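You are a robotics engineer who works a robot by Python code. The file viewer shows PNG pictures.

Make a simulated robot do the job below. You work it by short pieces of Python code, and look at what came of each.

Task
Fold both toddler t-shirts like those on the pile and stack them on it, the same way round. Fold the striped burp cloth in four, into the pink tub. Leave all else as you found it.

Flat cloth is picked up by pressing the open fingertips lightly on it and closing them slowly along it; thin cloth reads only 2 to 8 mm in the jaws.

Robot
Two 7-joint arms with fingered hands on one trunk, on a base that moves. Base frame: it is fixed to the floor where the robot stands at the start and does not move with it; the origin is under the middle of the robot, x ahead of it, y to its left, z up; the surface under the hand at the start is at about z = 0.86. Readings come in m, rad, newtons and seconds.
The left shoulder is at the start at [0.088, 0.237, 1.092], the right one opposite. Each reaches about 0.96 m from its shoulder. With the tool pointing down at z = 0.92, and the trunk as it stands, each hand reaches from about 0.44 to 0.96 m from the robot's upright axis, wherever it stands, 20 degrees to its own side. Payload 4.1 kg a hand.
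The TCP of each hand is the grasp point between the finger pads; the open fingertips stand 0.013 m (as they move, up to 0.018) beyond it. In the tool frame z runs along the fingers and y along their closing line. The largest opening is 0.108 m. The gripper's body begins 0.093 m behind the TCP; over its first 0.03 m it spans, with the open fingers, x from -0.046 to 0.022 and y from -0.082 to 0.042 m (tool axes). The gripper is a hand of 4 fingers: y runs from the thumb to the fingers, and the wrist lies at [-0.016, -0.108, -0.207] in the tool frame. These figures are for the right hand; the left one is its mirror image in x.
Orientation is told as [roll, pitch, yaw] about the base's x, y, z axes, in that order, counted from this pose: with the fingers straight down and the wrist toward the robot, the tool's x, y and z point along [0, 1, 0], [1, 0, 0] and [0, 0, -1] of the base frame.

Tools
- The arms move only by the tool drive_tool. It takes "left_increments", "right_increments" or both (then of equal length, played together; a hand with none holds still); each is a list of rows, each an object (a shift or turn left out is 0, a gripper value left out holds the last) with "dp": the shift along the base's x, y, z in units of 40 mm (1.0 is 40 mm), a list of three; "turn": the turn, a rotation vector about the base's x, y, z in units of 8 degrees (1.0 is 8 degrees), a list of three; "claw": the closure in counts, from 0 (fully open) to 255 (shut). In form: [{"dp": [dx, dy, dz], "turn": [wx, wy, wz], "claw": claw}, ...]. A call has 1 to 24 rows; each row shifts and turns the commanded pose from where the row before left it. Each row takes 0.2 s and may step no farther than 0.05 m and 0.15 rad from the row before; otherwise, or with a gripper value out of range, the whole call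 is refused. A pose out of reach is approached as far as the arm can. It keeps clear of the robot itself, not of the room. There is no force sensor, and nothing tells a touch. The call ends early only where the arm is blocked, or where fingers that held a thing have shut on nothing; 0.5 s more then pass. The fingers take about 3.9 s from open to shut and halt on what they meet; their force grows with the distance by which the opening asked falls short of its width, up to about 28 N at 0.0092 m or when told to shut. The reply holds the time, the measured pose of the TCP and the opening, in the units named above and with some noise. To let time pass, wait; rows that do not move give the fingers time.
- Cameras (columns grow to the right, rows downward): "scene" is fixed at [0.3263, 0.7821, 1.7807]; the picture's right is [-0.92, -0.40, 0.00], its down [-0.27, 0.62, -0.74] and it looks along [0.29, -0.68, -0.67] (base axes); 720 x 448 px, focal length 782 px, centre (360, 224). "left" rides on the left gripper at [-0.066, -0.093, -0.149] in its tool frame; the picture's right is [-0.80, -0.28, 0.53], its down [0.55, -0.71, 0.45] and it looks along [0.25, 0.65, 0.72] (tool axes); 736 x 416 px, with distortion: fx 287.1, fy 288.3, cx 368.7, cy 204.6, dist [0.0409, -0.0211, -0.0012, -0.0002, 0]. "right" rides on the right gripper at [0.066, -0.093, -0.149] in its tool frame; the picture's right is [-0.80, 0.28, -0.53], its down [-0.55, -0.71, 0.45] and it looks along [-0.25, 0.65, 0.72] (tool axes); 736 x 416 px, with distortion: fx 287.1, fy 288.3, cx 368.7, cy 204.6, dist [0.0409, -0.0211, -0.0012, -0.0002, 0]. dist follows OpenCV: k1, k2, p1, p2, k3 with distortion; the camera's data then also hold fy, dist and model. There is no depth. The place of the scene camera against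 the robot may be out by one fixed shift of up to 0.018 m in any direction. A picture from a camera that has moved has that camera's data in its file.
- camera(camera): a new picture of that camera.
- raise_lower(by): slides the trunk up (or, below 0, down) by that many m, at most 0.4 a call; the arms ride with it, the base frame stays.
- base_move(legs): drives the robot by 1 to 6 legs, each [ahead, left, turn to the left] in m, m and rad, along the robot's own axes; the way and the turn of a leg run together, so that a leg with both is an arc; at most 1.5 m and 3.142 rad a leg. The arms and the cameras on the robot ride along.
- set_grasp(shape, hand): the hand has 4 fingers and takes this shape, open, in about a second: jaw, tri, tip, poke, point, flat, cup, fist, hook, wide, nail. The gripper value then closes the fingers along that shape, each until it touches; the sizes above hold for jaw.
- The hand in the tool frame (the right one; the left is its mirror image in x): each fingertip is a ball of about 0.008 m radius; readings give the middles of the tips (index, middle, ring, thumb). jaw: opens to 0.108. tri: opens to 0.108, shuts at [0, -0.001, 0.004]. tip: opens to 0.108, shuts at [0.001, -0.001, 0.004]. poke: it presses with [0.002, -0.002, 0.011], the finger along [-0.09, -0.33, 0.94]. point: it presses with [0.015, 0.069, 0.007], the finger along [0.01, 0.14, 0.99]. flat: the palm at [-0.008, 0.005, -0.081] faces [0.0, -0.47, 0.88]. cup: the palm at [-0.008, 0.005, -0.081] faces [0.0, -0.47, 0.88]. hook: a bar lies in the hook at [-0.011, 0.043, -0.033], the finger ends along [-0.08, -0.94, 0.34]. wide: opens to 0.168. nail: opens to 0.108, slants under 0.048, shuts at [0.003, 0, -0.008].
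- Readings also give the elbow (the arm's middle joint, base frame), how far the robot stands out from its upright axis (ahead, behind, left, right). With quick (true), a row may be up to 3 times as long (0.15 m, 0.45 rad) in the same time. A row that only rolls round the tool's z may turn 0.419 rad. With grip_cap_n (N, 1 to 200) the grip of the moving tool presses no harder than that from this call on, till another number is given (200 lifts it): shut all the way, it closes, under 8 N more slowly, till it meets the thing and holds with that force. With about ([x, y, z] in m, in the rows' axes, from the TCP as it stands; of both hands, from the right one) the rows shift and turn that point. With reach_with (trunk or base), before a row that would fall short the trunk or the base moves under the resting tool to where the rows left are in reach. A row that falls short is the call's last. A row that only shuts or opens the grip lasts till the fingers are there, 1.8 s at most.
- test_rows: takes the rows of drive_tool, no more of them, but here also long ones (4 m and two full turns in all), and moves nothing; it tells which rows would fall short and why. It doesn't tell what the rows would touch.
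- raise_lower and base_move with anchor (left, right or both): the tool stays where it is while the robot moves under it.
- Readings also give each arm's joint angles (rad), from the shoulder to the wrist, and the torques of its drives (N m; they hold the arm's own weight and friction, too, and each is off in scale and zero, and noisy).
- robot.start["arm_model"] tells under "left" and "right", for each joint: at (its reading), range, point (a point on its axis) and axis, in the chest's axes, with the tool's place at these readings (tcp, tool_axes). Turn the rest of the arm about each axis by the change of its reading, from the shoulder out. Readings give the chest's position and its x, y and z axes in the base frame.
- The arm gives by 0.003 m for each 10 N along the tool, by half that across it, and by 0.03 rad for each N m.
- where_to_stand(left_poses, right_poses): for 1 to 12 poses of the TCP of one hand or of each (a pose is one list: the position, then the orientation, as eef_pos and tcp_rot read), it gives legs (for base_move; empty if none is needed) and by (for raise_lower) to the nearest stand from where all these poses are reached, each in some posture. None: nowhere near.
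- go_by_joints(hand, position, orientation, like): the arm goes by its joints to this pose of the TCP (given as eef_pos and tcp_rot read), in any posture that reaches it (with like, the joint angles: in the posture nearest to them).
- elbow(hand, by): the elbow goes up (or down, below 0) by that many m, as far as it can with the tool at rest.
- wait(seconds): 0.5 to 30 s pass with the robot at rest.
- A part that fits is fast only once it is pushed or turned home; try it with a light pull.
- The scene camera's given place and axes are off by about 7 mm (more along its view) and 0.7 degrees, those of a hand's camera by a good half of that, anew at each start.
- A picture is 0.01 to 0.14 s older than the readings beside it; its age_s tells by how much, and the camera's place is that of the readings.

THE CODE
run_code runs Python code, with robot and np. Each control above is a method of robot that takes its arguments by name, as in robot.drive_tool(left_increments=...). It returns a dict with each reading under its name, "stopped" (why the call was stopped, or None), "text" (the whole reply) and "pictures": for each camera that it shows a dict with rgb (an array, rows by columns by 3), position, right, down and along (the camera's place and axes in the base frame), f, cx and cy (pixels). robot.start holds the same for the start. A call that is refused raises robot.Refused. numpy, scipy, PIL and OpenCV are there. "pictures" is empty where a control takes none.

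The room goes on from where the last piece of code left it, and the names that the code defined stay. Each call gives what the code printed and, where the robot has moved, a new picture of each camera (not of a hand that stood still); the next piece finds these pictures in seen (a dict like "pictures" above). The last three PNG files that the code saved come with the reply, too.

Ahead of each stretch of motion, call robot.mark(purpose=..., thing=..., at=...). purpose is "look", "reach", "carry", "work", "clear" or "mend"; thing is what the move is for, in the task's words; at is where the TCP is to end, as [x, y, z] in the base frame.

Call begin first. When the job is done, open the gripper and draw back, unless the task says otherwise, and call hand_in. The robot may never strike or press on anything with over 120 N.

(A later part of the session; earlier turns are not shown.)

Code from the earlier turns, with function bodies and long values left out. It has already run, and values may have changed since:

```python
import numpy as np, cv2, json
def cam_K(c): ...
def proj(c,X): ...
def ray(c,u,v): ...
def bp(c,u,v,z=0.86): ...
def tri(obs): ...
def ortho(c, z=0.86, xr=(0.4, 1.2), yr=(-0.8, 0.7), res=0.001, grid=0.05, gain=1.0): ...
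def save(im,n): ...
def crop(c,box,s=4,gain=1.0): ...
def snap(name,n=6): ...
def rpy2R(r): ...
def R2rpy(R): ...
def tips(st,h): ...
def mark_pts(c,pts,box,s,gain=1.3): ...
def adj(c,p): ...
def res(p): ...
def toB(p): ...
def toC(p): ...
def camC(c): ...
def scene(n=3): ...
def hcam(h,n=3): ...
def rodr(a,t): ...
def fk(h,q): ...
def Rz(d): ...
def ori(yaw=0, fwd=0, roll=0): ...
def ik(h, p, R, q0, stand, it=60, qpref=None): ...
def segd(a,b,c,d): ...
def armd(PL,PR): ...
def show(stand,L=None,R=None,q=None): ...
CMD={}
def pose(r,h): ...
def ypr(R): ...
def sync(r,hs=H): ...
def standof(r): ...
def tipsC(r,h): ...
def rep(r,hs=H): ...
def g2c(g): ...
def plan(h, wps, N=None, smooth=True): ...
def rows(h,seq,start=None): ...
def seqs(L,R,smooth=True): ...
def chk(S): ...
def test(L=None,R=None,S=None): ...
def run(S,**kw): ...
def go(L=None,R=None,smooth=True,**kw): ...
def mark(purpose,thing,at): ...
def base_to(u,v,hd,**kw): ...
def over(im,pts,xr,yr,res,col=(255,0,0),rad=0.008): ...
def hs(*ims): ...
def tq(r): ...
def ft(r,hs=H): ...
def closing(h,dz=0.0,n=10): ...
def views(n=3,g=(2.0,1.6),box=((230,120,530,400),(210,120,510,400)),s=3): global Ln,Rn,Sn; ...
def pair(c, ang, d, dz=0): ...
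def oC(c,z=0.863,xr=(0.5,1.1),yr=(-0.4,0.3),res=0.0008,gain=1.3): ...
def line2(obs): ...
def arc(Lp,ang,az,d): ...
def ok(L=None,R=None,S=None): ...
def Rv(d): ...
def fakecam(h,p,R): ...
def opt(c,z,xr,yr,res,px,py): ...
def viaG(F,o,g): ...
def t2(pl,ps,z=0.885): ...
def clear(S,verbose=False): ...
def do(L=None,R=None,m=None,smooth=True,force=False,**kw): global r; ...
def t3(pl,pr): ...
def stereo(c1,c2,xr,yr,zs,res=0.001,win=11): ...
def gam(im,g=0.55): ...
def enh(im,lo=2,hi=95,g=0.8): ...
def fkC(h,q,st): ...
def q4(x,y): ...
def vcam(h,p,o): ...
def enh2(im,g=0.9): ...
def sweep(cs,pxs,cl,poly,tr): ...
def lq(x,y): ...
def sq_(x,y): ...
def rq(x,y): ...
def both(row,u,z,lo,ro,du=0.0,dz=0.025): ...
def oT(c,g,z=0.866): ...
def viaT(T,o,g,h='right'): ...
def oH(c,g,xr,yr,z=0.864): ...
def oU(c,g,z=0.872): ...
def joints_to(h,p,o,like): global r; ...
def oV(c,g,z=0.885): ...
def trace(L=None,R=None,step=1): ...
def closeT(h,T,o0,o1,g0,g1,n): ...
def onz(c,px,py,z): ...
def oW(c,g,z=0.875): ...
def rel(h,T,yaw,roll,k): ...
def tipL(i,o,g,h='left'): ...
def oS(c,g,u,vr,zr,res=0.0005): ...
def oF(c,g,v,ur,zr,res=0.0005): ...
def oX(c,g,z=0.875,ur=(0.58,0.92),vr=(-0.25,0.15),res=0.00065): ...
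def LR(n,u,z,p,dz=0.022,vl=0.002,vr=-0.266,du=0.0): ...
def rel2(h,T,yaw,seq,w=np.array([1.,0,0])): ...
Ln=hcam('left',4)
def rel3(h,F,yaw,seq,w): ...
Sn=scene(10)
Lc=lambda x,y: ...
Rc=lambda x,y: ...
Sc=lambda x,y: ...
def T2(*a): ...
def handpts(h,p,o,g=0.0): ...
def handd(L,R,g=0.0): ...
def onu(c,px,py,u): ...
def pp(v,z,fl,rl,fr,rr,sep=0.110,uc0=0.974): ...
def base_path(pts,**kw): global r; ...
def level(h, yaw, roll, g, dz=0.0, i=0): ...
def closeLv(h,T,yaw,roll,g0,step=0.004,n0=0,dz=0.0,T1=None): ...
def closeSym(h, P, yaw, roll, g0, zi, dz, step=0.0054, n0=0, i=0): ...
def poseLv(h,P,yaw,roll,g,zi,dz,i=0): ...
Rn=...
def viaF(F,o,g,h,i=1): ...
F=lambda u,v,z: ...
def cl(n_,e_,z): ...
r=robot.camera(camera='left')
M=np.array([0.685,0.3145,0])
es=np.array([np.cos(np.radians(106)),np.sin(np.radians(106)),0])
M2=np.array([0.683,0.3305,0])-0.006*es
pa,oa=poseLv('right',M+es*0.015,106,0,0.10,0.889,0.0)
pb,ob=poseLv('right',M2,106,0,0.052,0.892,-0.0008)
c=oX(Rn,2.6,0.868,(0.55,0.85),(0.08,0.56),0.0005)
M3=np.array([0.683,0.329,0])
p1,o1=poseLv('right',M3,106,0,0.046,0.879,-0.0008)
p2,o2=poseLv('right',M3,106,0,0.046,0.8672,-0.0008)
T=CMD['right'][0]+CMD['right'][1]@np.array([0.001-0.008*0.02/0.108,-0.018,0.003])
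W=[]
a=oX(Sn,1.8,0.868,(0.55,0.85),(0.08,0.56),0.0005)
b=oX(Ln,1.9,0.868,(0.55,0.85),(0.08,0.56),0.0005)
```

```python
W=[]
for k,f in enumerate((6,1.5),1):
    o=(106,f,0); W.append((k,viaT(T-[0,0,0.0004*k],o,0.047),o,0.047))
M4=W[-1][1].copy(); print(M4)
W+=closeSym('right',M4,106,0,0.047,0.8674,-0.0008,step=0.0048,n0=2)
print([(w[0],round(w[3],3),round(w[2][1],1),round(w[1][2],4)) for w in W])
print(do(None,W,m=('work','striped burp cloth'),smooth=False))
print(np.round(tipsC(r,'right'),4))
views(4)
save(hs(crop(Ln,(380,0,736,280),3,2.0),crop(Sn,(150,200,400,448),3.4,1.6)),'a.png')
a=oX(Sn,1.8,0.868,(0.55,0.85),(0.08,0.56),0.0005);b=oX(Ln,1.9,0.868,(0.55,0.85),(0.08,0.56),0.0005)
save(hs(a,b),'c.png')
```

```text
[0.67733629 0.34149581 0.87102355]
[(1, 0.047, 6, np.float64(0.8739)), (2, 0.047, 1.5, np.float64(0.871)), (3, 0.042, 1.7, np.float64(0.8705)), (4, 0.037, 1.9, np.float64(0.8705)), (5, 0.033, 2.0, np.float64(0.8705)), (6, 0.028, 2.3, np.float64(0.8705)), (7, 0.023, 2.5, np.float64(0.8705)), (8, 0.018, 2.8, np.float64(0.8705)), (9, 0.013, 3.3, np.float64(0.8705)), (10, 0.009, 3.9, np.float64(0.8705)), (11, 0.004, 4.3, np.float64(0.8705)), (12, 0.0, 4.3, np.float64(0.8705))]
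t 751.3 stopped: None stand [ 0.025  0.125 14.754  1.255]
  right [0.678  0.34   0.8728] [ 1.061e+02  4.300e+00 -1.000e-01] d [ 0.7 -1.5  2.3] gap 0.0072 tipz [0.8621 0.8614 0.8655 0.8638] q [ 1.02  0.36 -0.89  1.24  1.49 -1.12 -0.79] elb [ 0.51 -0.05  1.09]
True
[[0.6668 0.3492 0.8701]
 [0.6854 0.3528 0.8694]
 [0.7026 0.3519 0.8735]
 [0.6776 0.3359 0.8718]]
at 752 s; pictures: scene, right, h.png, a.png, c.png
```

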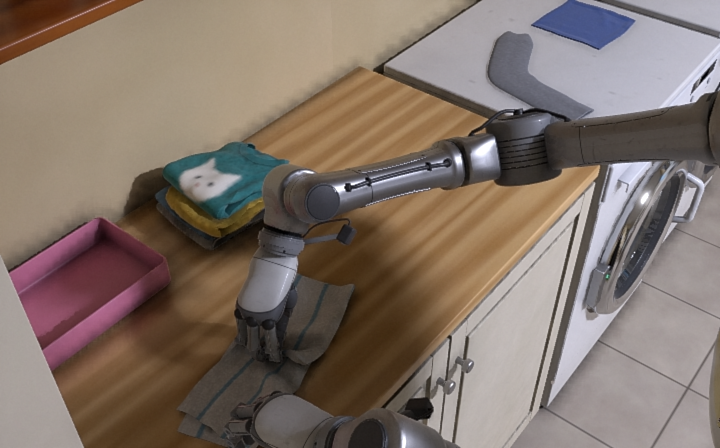

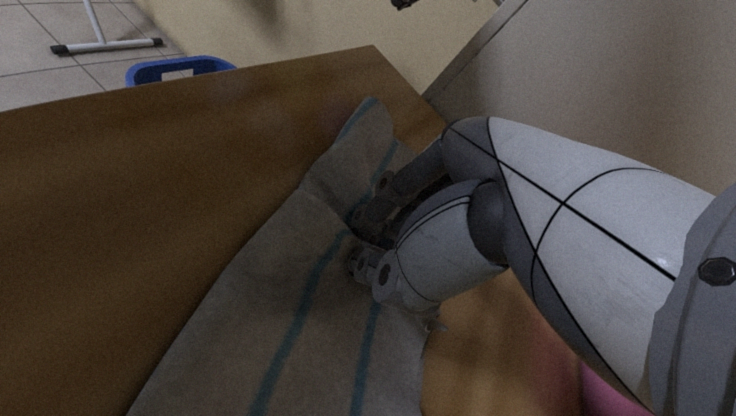

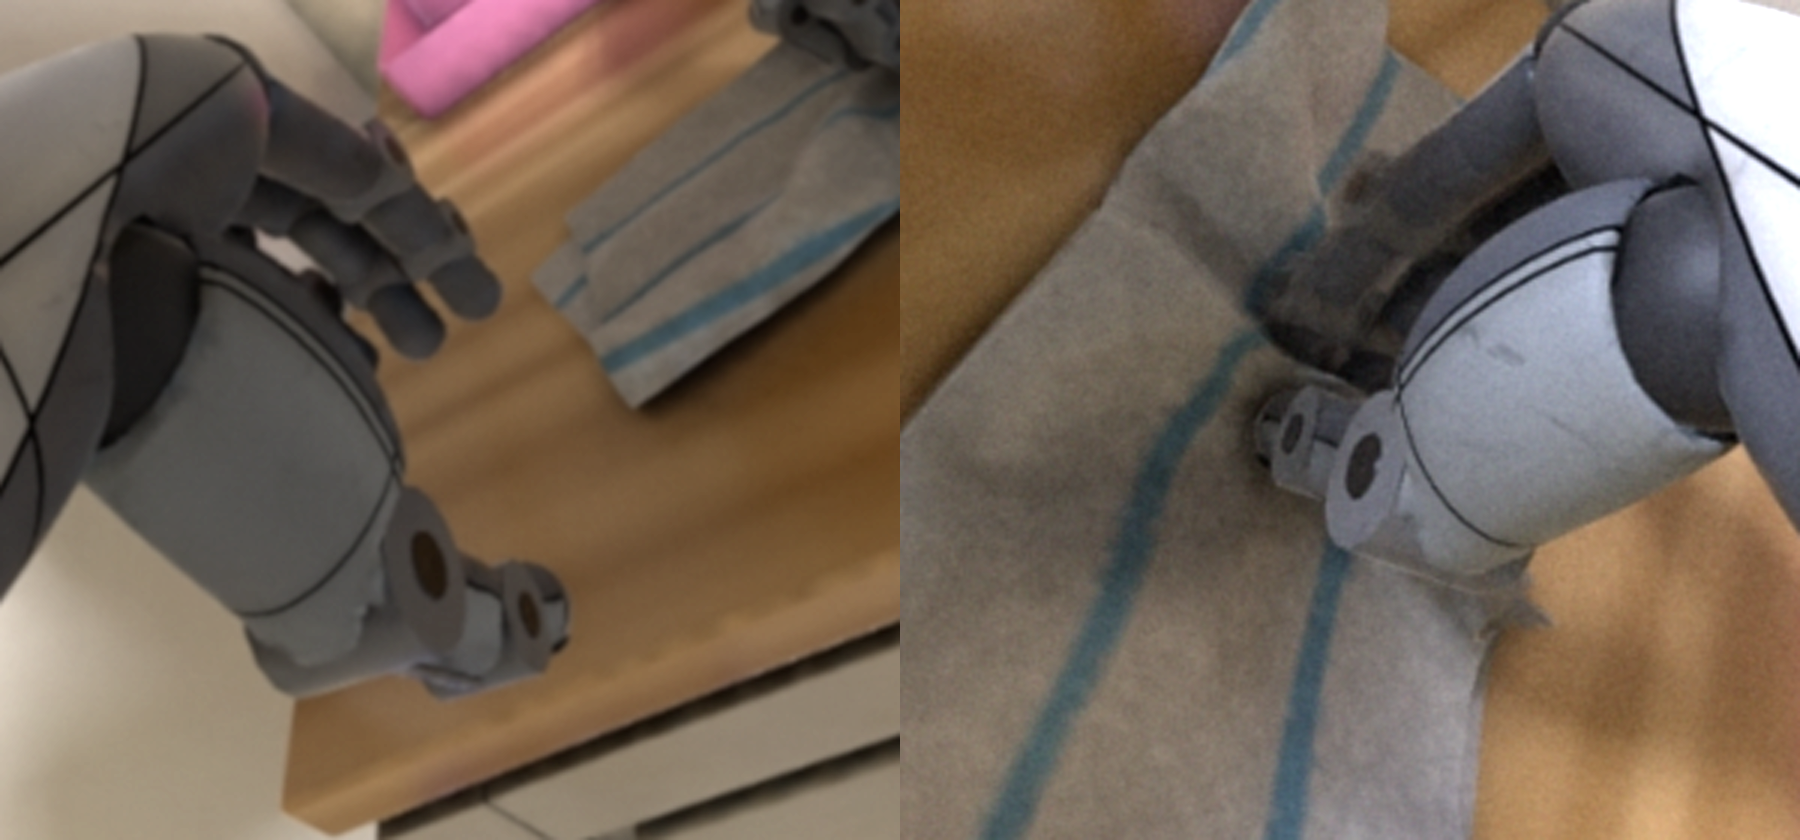

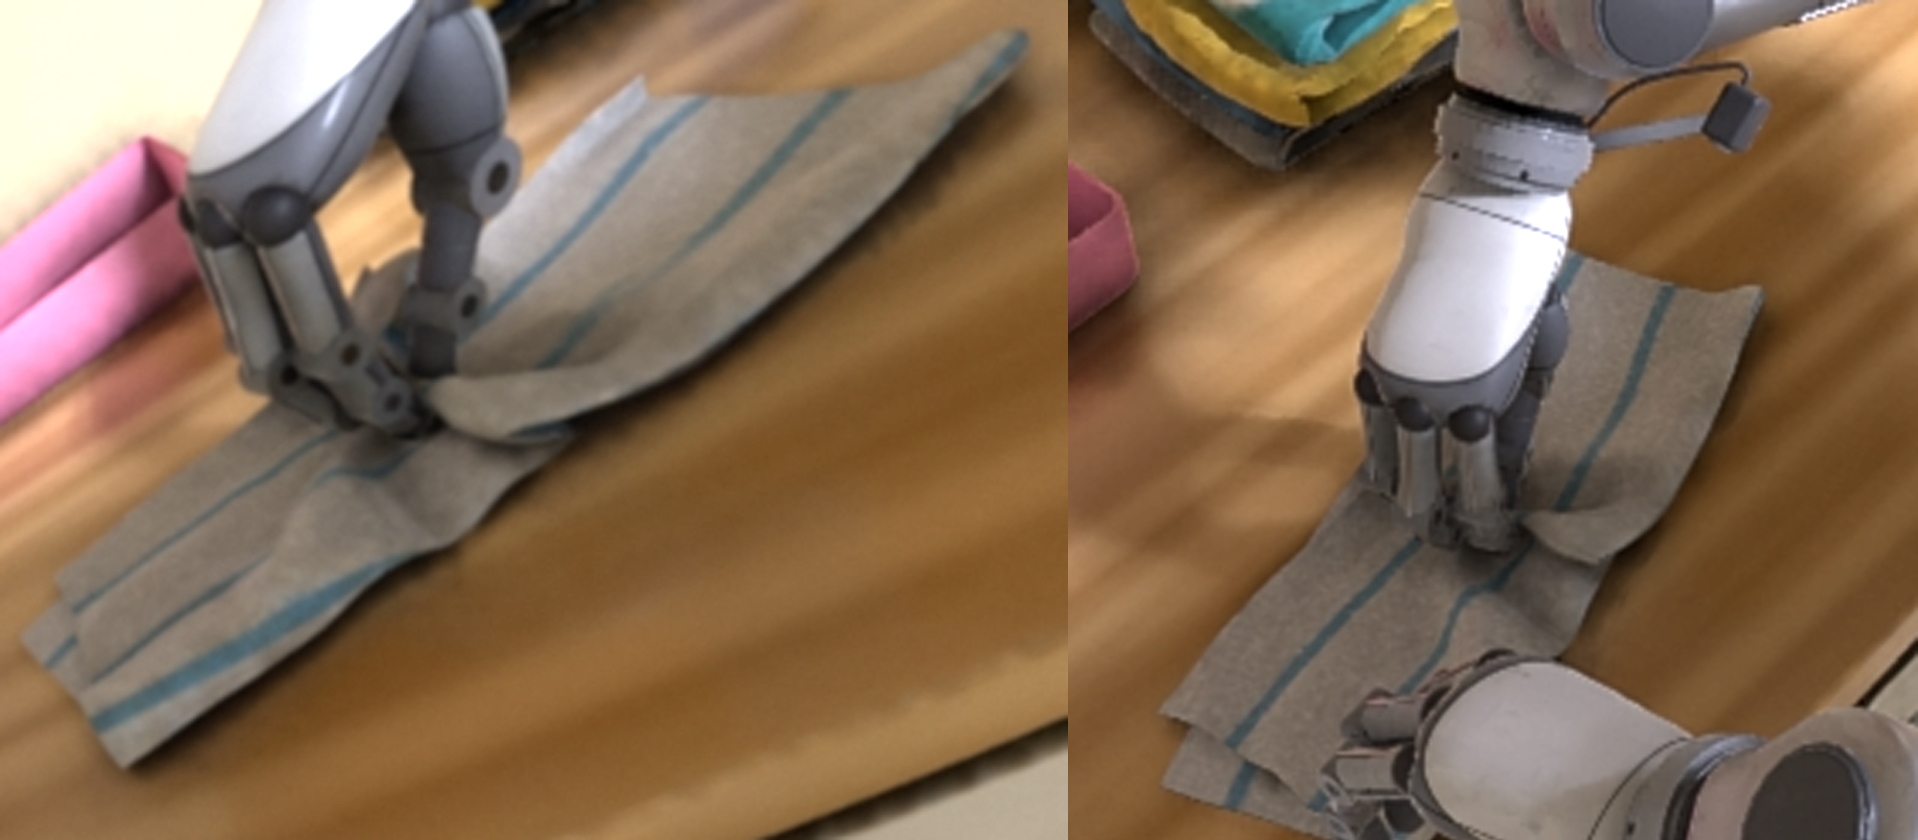

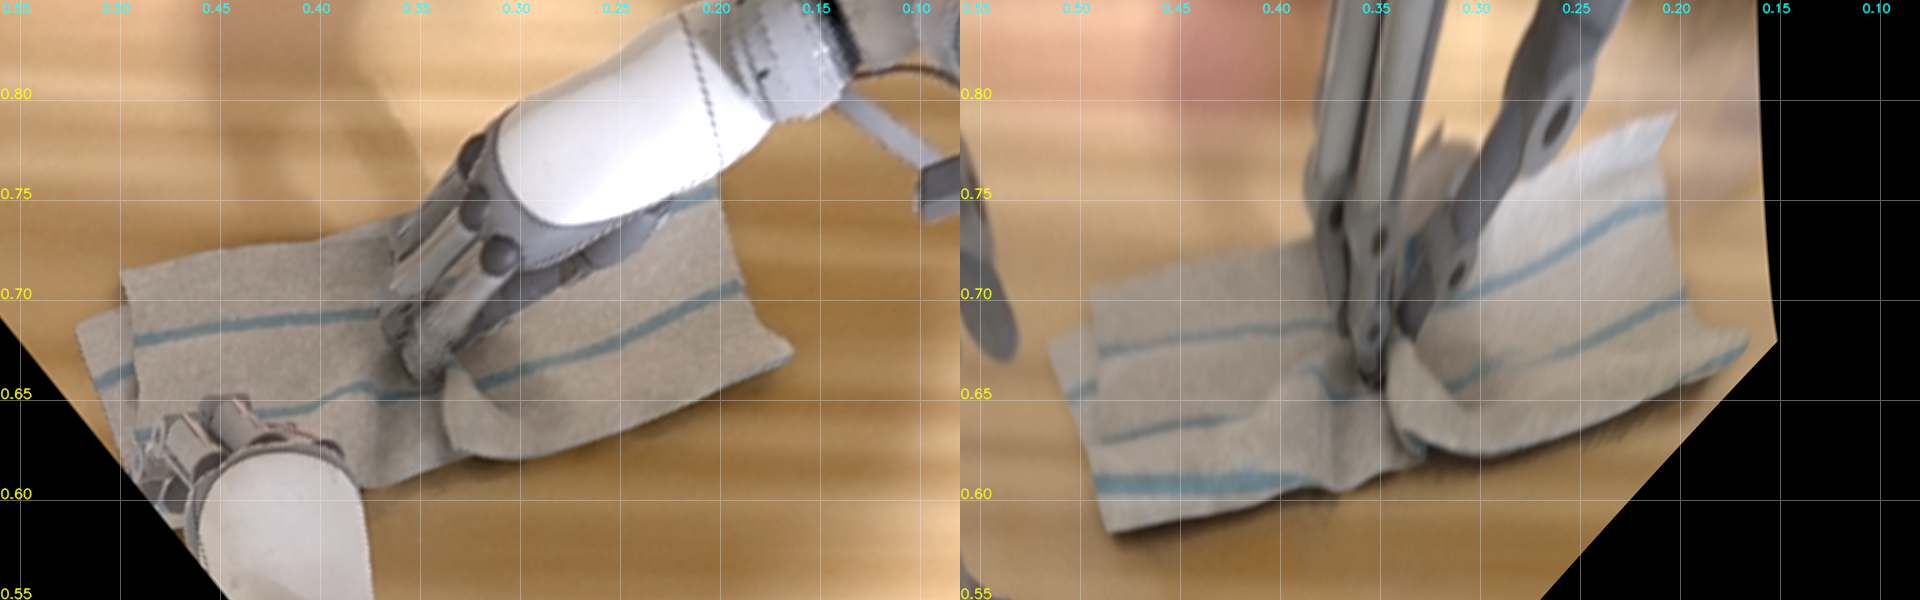

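```python
p=CMD['right'][0].copy()
print(do(None,[(2,p+[0,0,0.008],None,0.0),(6,p+[0,0,0.05],None,0.0)],m=('work','striped burp cloth')))
print(np.round(tipsC(r,'right'),4))
views(4)
save(hs(crop(Ln,(380,0,736,280),3,2.0),crop(Sn,(150,200,400,448),3.4,1.6)),'a.png')
```

```text
t 753.8 stopped: None stand [ 0.025  0.125 14.754  1.256]
  right [0.678  0.3393 0.921 ] [ 1.06e+02  4.20e+00 -1.00e-01] d [ 0.6 -2.2  0.5] gap 0.0 tipz [0.9081 0.9078 0.9137 0.912 ] q [ 1.07  0.41 -0.88  1.33  1.51 -1.15 -0.7 ] elb [ 0.52 -0.06  1.11]
True
[[0.6646 0.3453 0.9161]
 [0.6864 0.3505 0.9158]
 [0.7038 0.3487 0.9217]
 [0.6775 0.3347 0.92  ]]
at 754 s; pictures: scene, right, h.png, a.png
```

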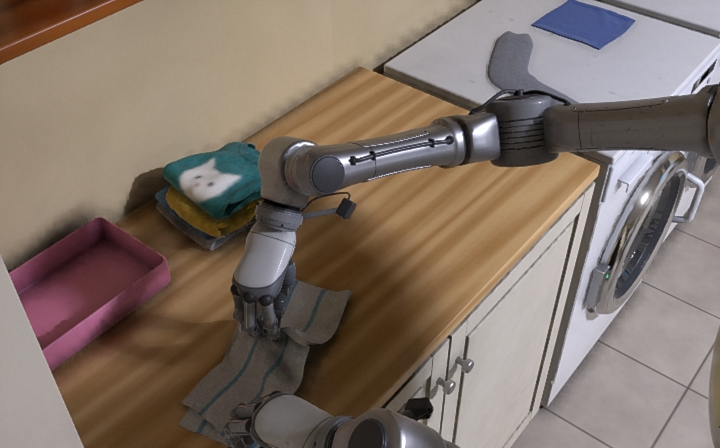

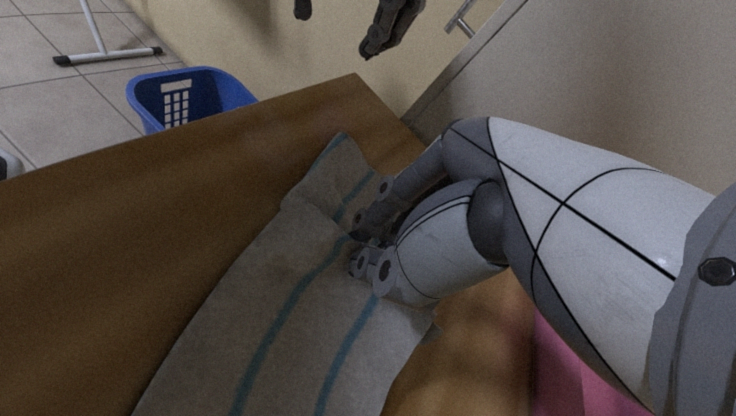

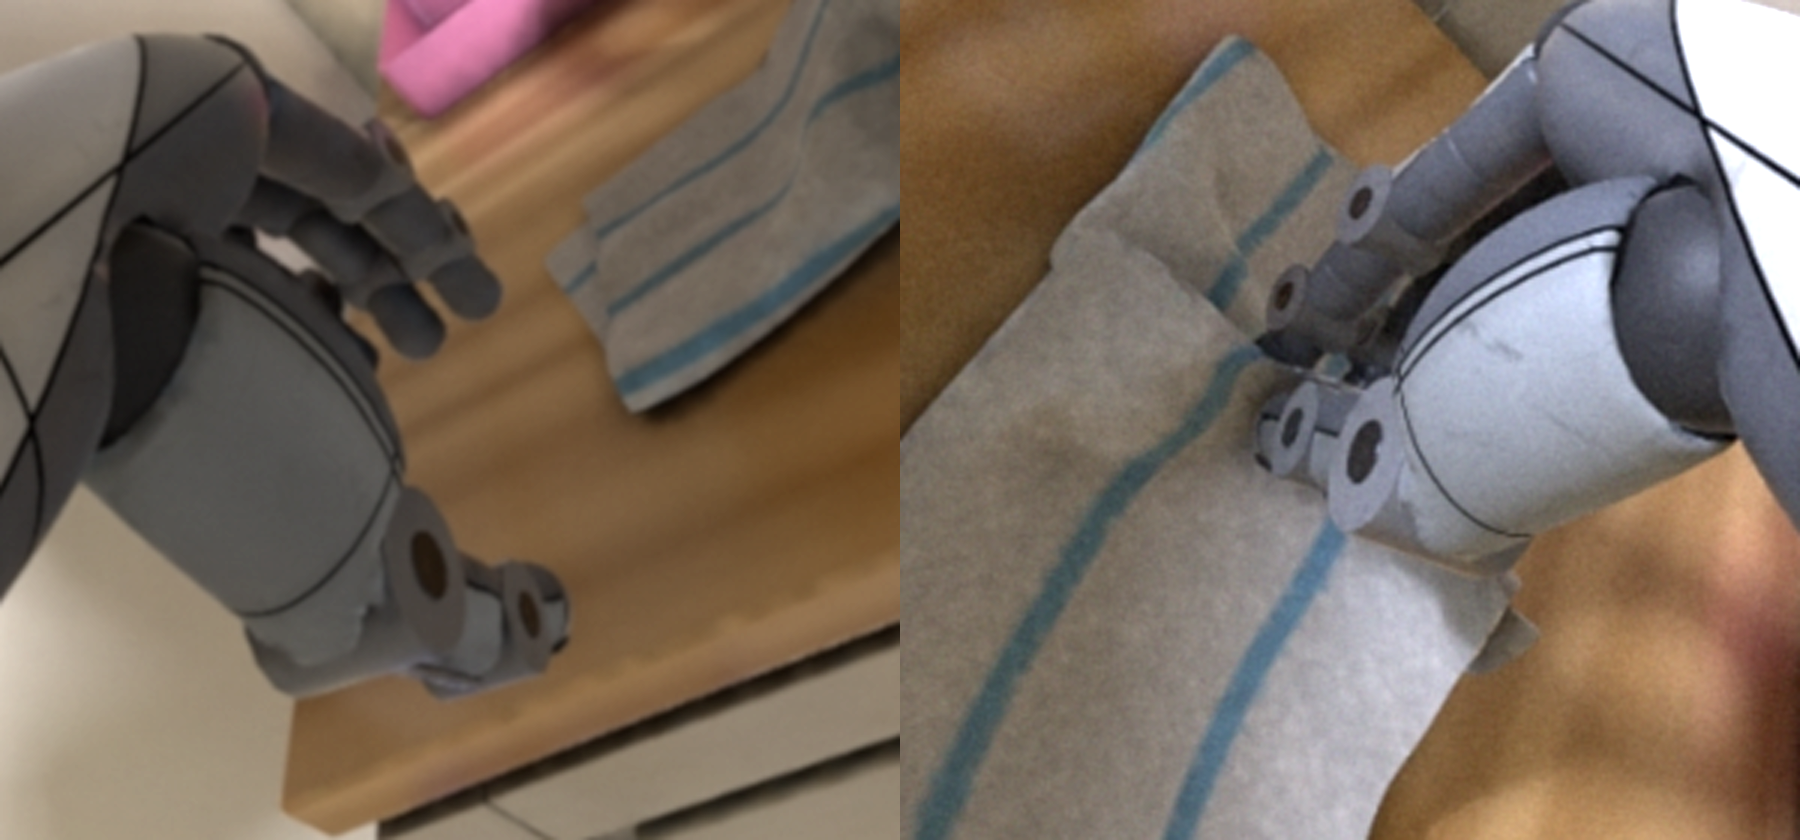

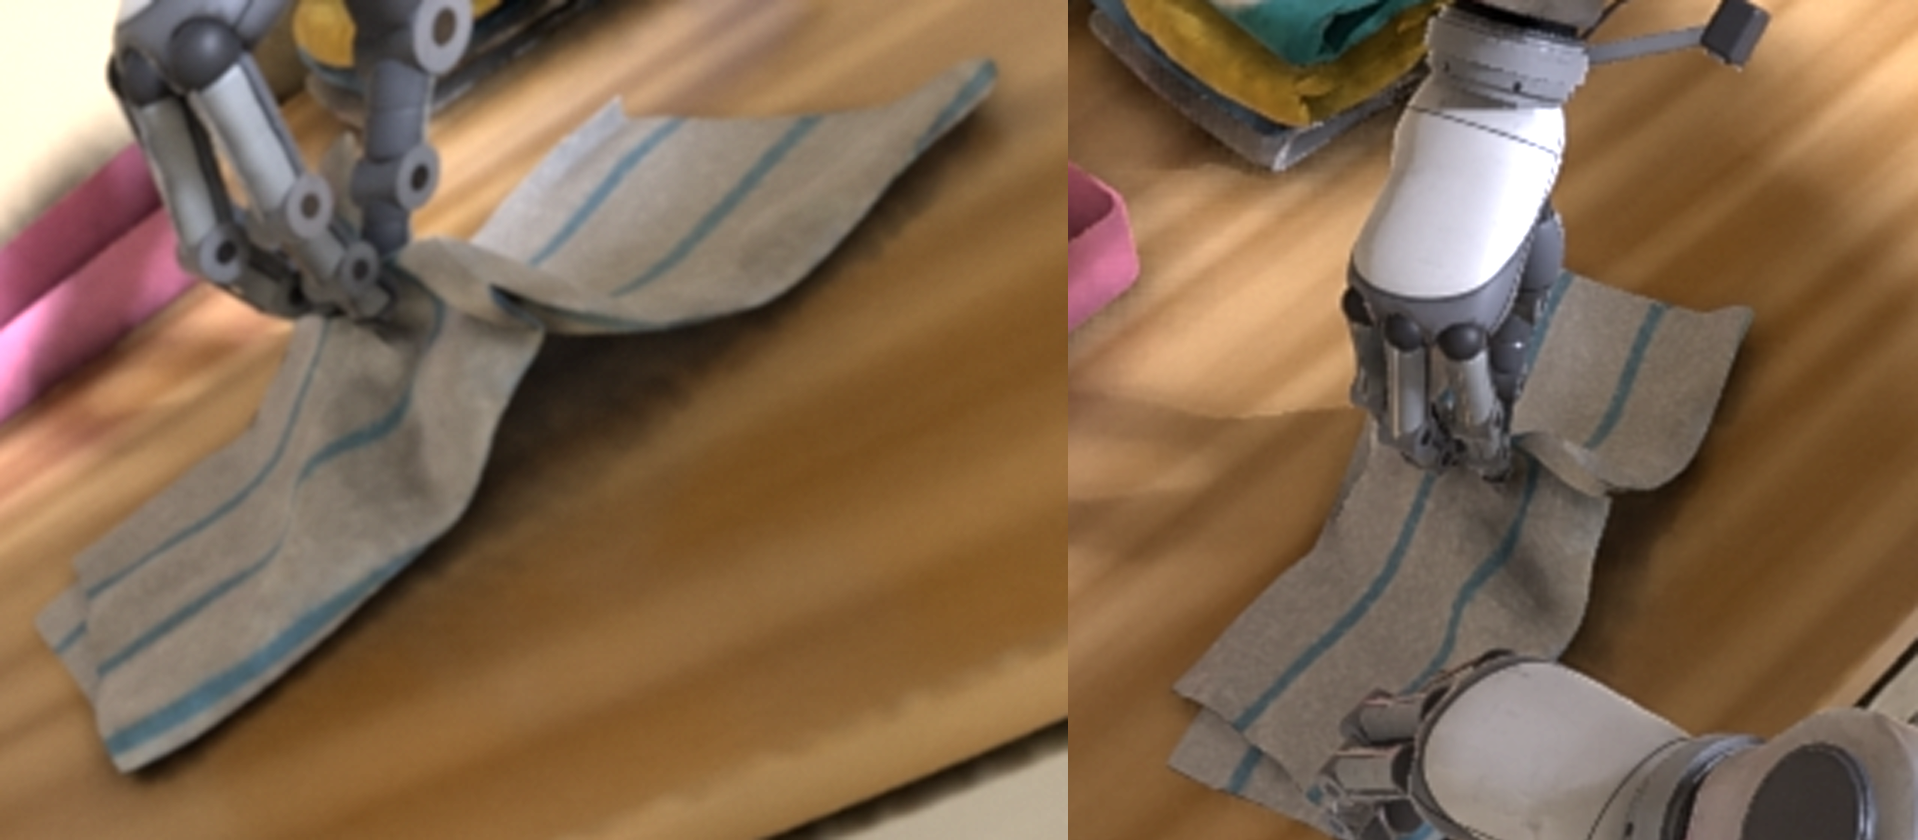

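```python
p=CMD['right'][0].copy()
print(do(None,[(7,p+[0,0,0.06],None,0.0)],m=('work','striped burp cloth')))
views(4)
save(hs(crop(Ln,(380,0,736,280),3,2.0),crop(Sn,(150,200,400,448),3.4,1.6)),'a.png')
save(crop(Rn,(100,60,560,416),3,2.6),'h.png')
```

```text
t 755.8 stopped: None stand [ 0.025  0.125 14.754  1.256]
  right [0.6776 0.3399 0.9804] [ 1.06e+02  4.20e+00 -1.00e-01] d [ 0.3 -1.6 -0.1] gap 0.0 tipz [0.9675 0.9672 0.9731 0.9714] q [ 1.13  0.44 -0.85  1.4   1.54 -1.22 -0.62] elb [ 0.54 -0.06  1.14]
True
at 756 s; pictures: scene, right, a.png, h.png
```

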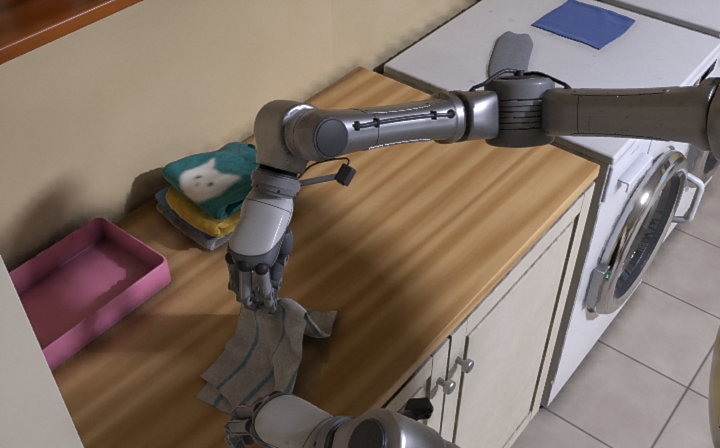

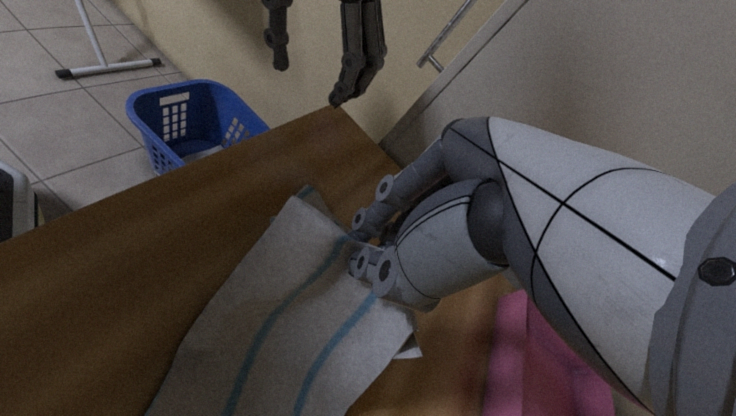

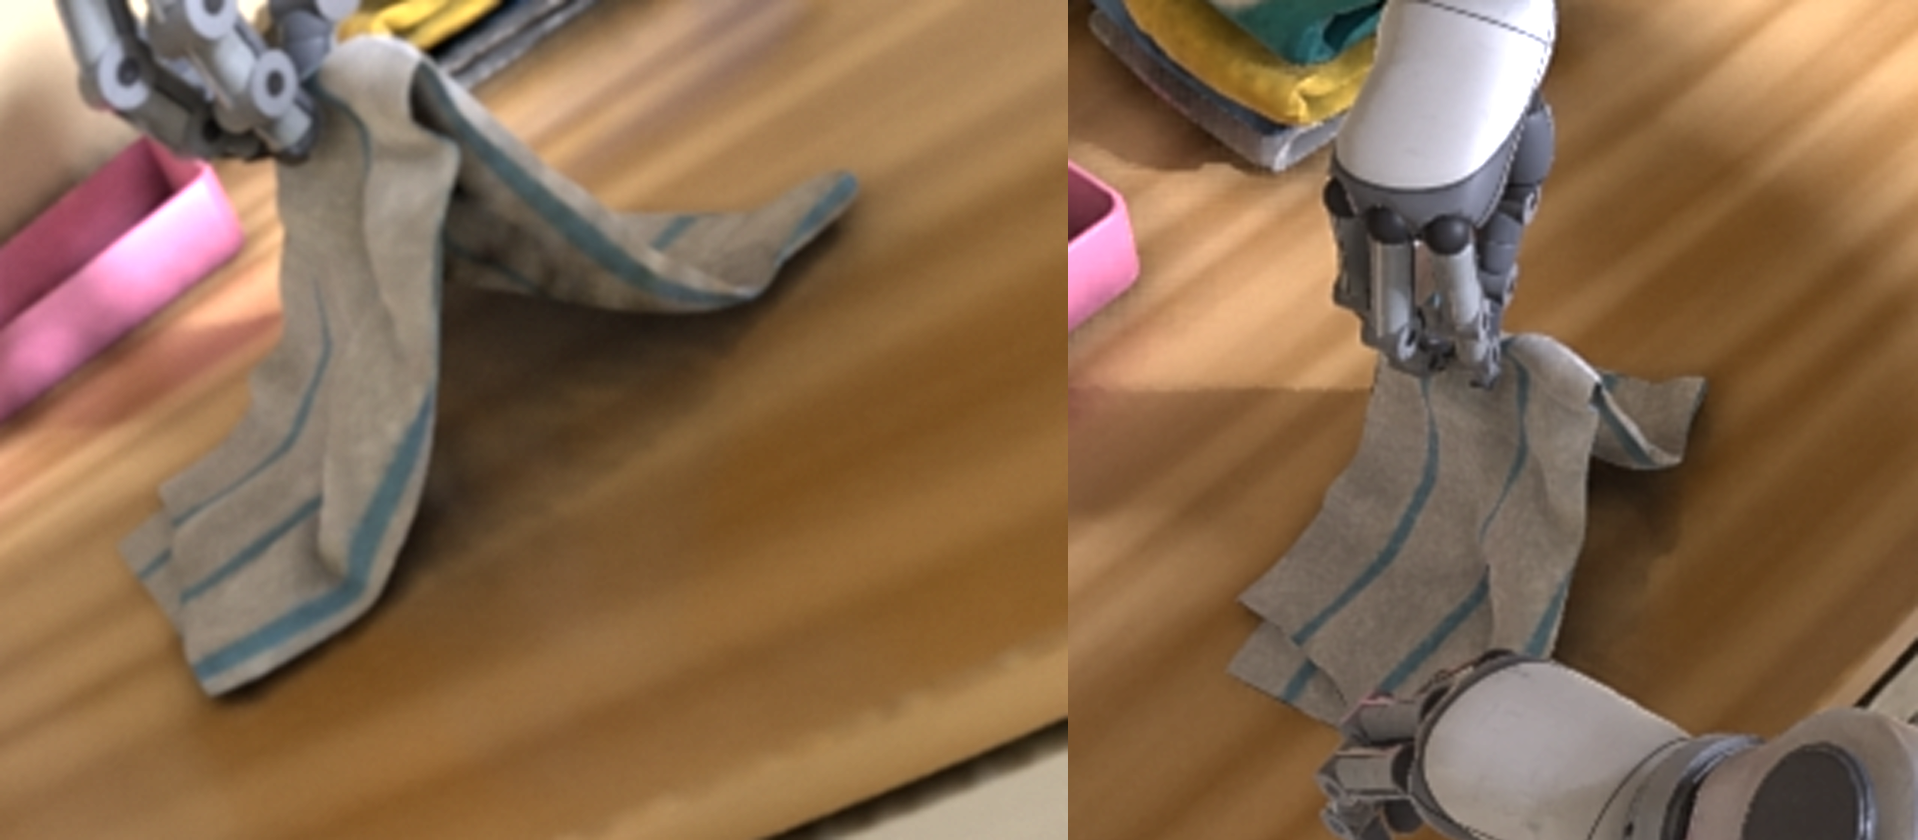

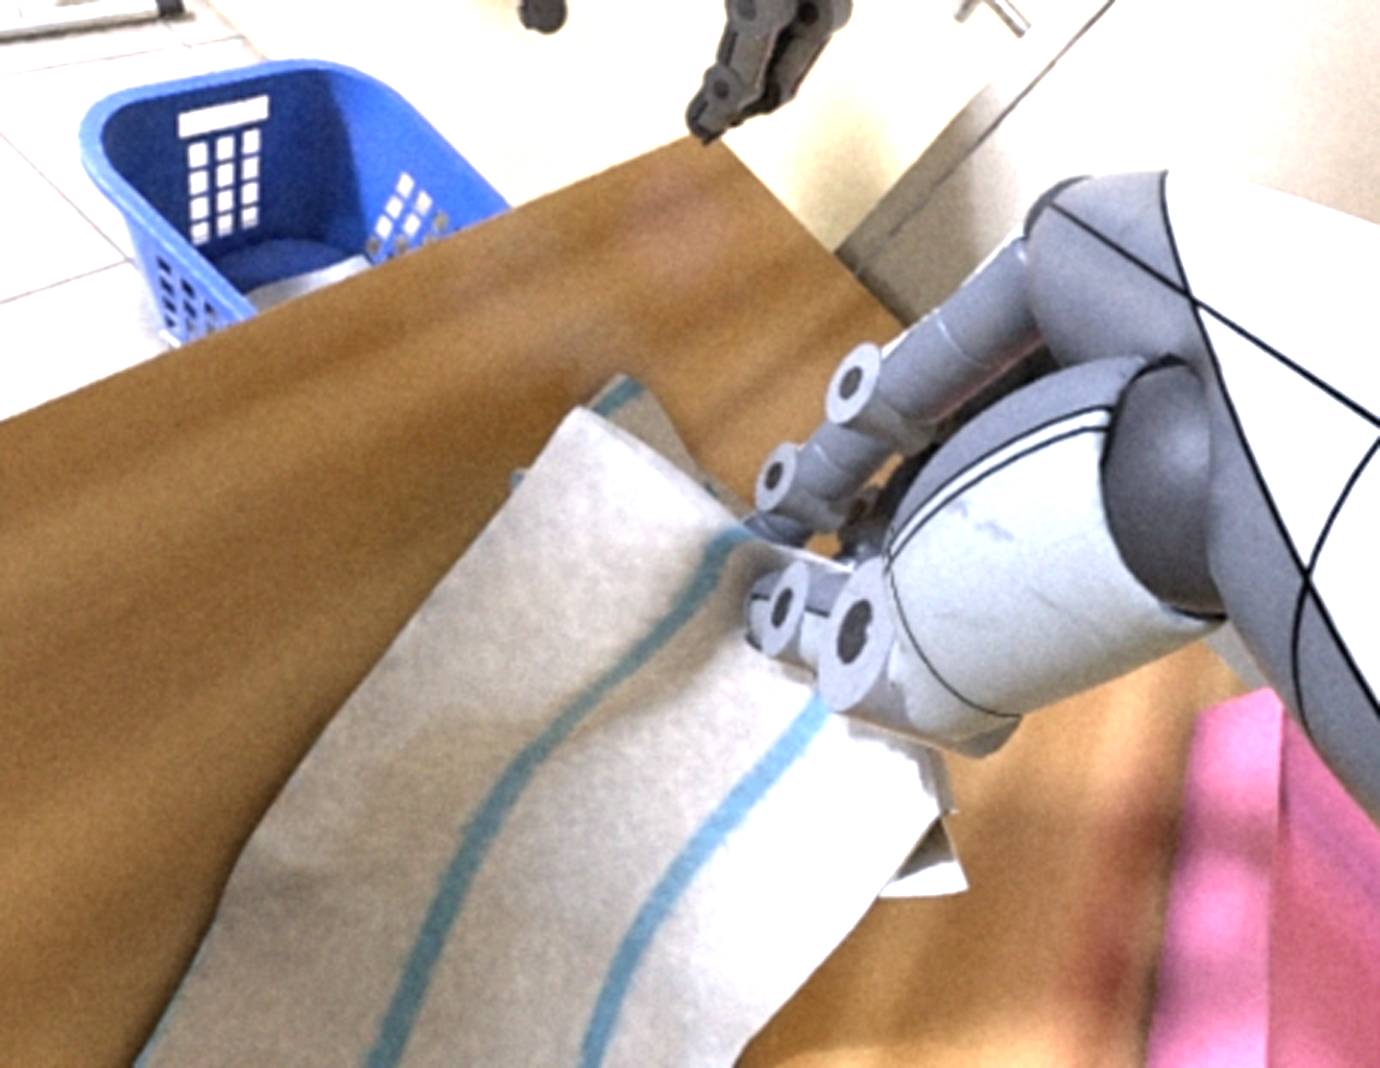

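```python
p=CMD['right'][0].copy()
print(do(None,[(10,p+[0,0,0.085],None,0.0)],m=('work','striped burp cloth')))
views(4)
save(hs(crop(Ln,(380,0,736,280),3,2.0),crop(Sn,(150,170,400,418),3.4,1.6)),'a.png')
save(crop(Rn,(100,60,560,416),3,2.4),'h.png')
```

```text
t 758.2 stopped: None stand [ 0.025  0.125 14.754  1.256]
  right [0.678  0.3396 1.0658] [ 1.06e+02  4.20e+00 -1.00e-01] d [ 0.7 -1.9  0.3] gap 0.0 tipz [1.0529 1.0526 1.0585 1.0568] q [ 1.23  0.48 -0.78  1.44  1.6  -1.31 -0.54] elb [ 0.55 -0.06  1.18]
True
at 759 s; pictures: scene, right, a.png, h.png
```

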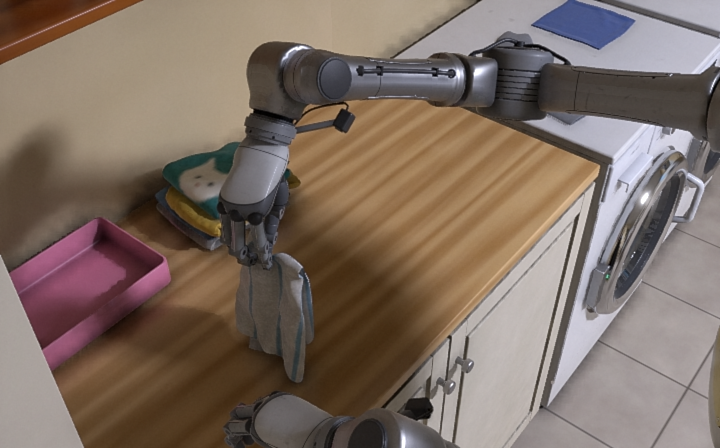

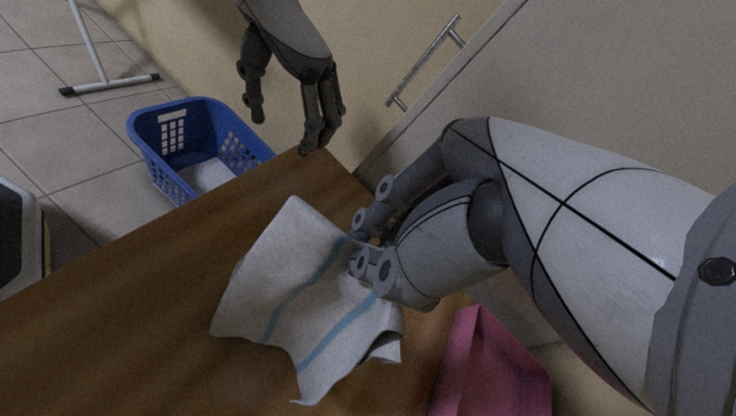

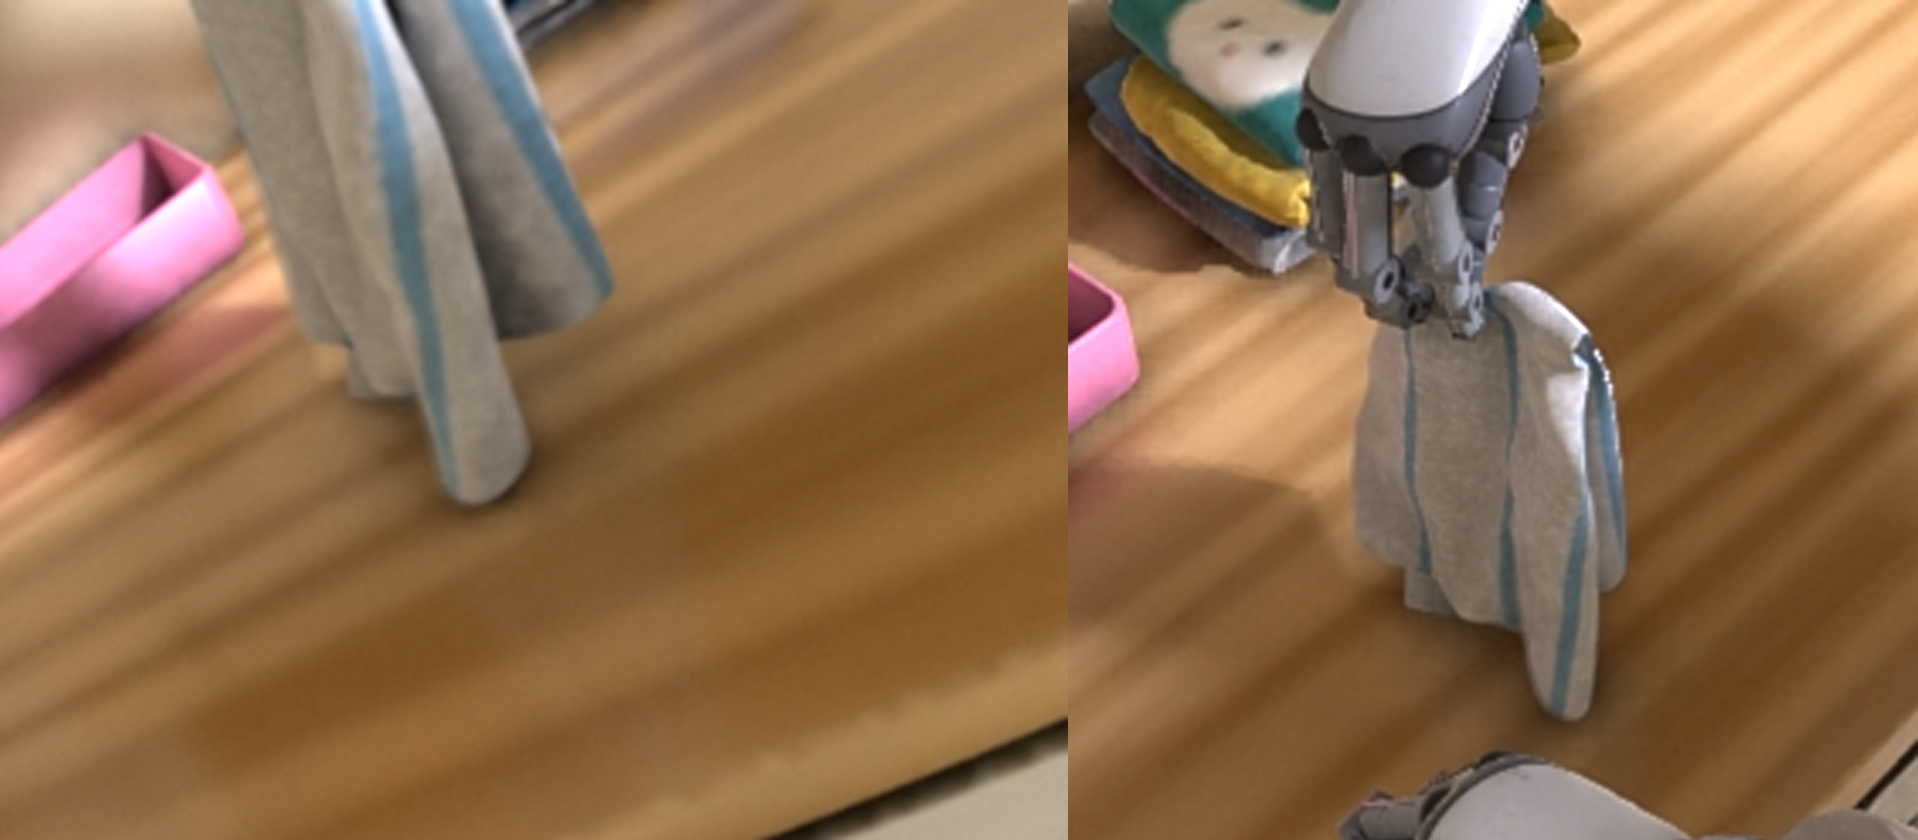

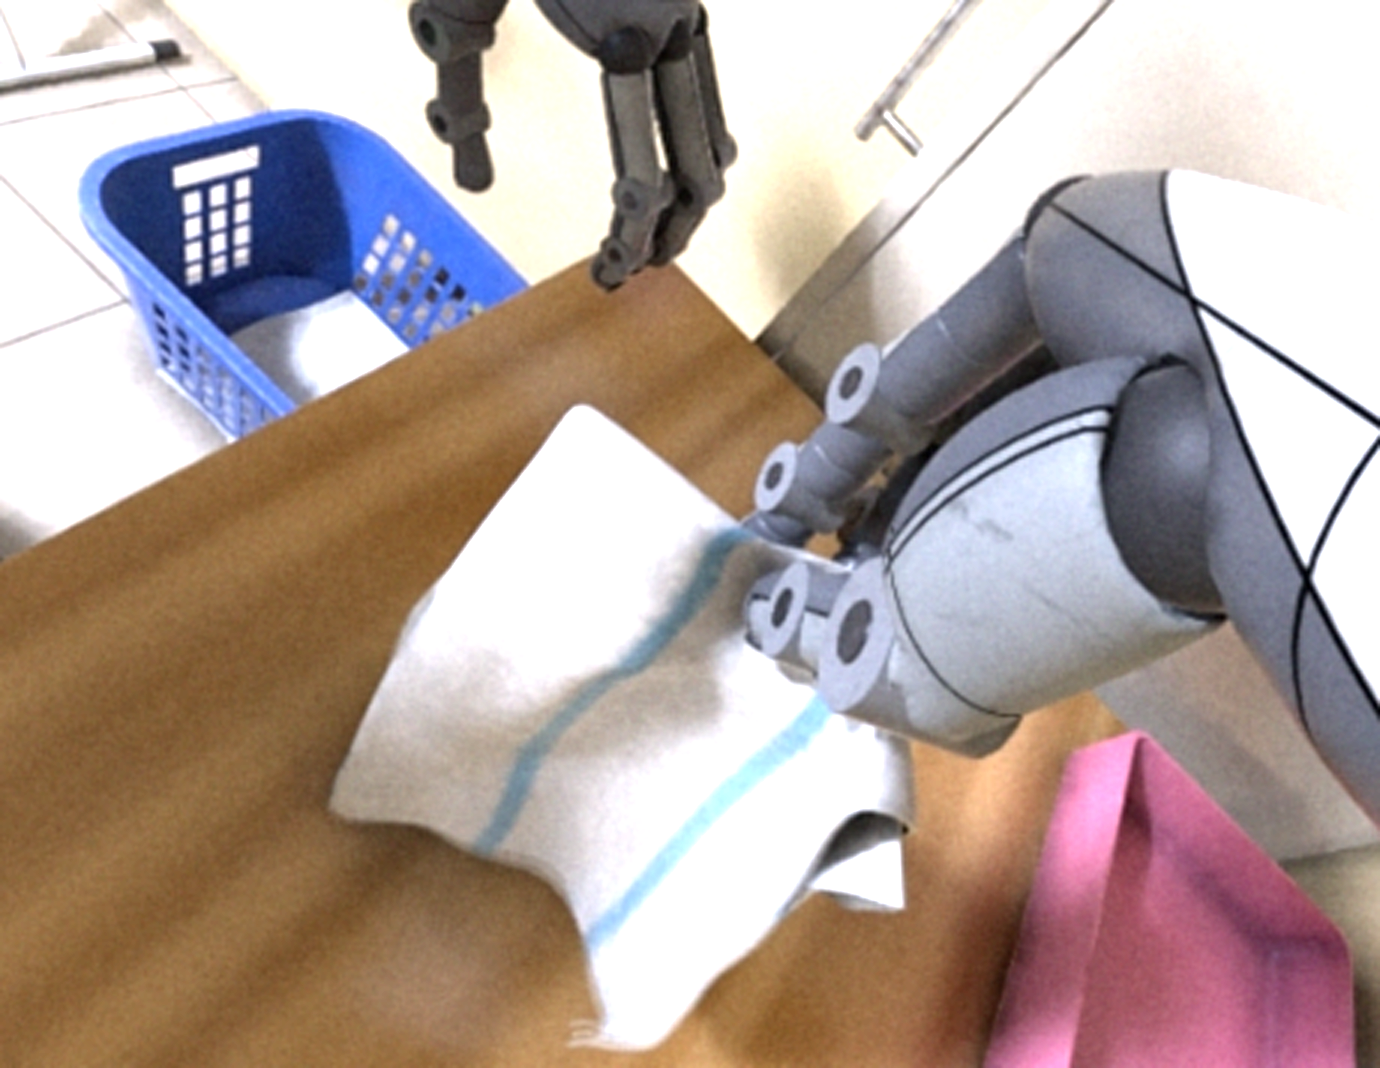

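```python
views(6)
print('finger tube',tri([(Ln,536.7,167.7),(Sn,296.2,381.8)]))
print('thumb tube',tri([(Ln,583.3,98.3),(Sn,312.4,342),(Rn,210,329)]),tri([(Ln,583.3,98.3),(Rn,210,329)]))
print('finger far top',tri([(Ln,482.7,114),(Sn,235.9,332.4)]))
print('finger far low',tri([(Ln,496.7,131.3),(Sn,249.4,348.8)]))
print('apex tube',tri([(Rn,293.5,195),(Sn,150+(1580-1068)/3.4,170+345/3.4)]))
for z in (0.88,0.89,0.9,0.91): print(z,onz(Rn,300,406.7,z))
save(hs(crop(Sn,(210,230,340,400),6,1.7),crop(Ln,(420,0,620,200),5,2.0)),'a.png')
save(crop(Rn,(190,170,440,416),5,1.7),'h.png')
```

```text
finger tube (array([0.617372  , 0.36020563, 0.86539139]), [array([-0.4,  0.7]), array([ 0.2, -0.4])])
thumb tube (array([0.6371845 , 0.30181329, 0.88742224]), [array([2.2, 2.9]), array([ 0.1, -2.1]), array([ 2.3, -1.7])]) (array([0.63784644, 0.3005943 , 0.88973295]), [array([ 2.6, -0.5]), array([ 2.2, -0.7])])
finger far top (array([0.7413858 , 0.3588139 , 0.87679303]), [array([ 0.6, -1.2]), array([-0.4,  1. ])])
finger far low (array([0.71432705, 0.35888908, 0.86094982]), [array([ 0.1, -0.3]), array([-0.1,  0.3])])
apex tube (array([0.61730154, 0.33401971, 1.06959855]), [array([0.2, 0. ]), array([0.1, 0.1])])
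0.88 [0.7531112  0.30673143 0.88      ]
0.89 [0.74982303 0.30415698 0.89      ]
0.9 [0.74653486 0.30158253 0.9       ]
0.91 [0.74324669 0.29900808 0.91      ]
at 761 s; pictures: a.png, h.png
```

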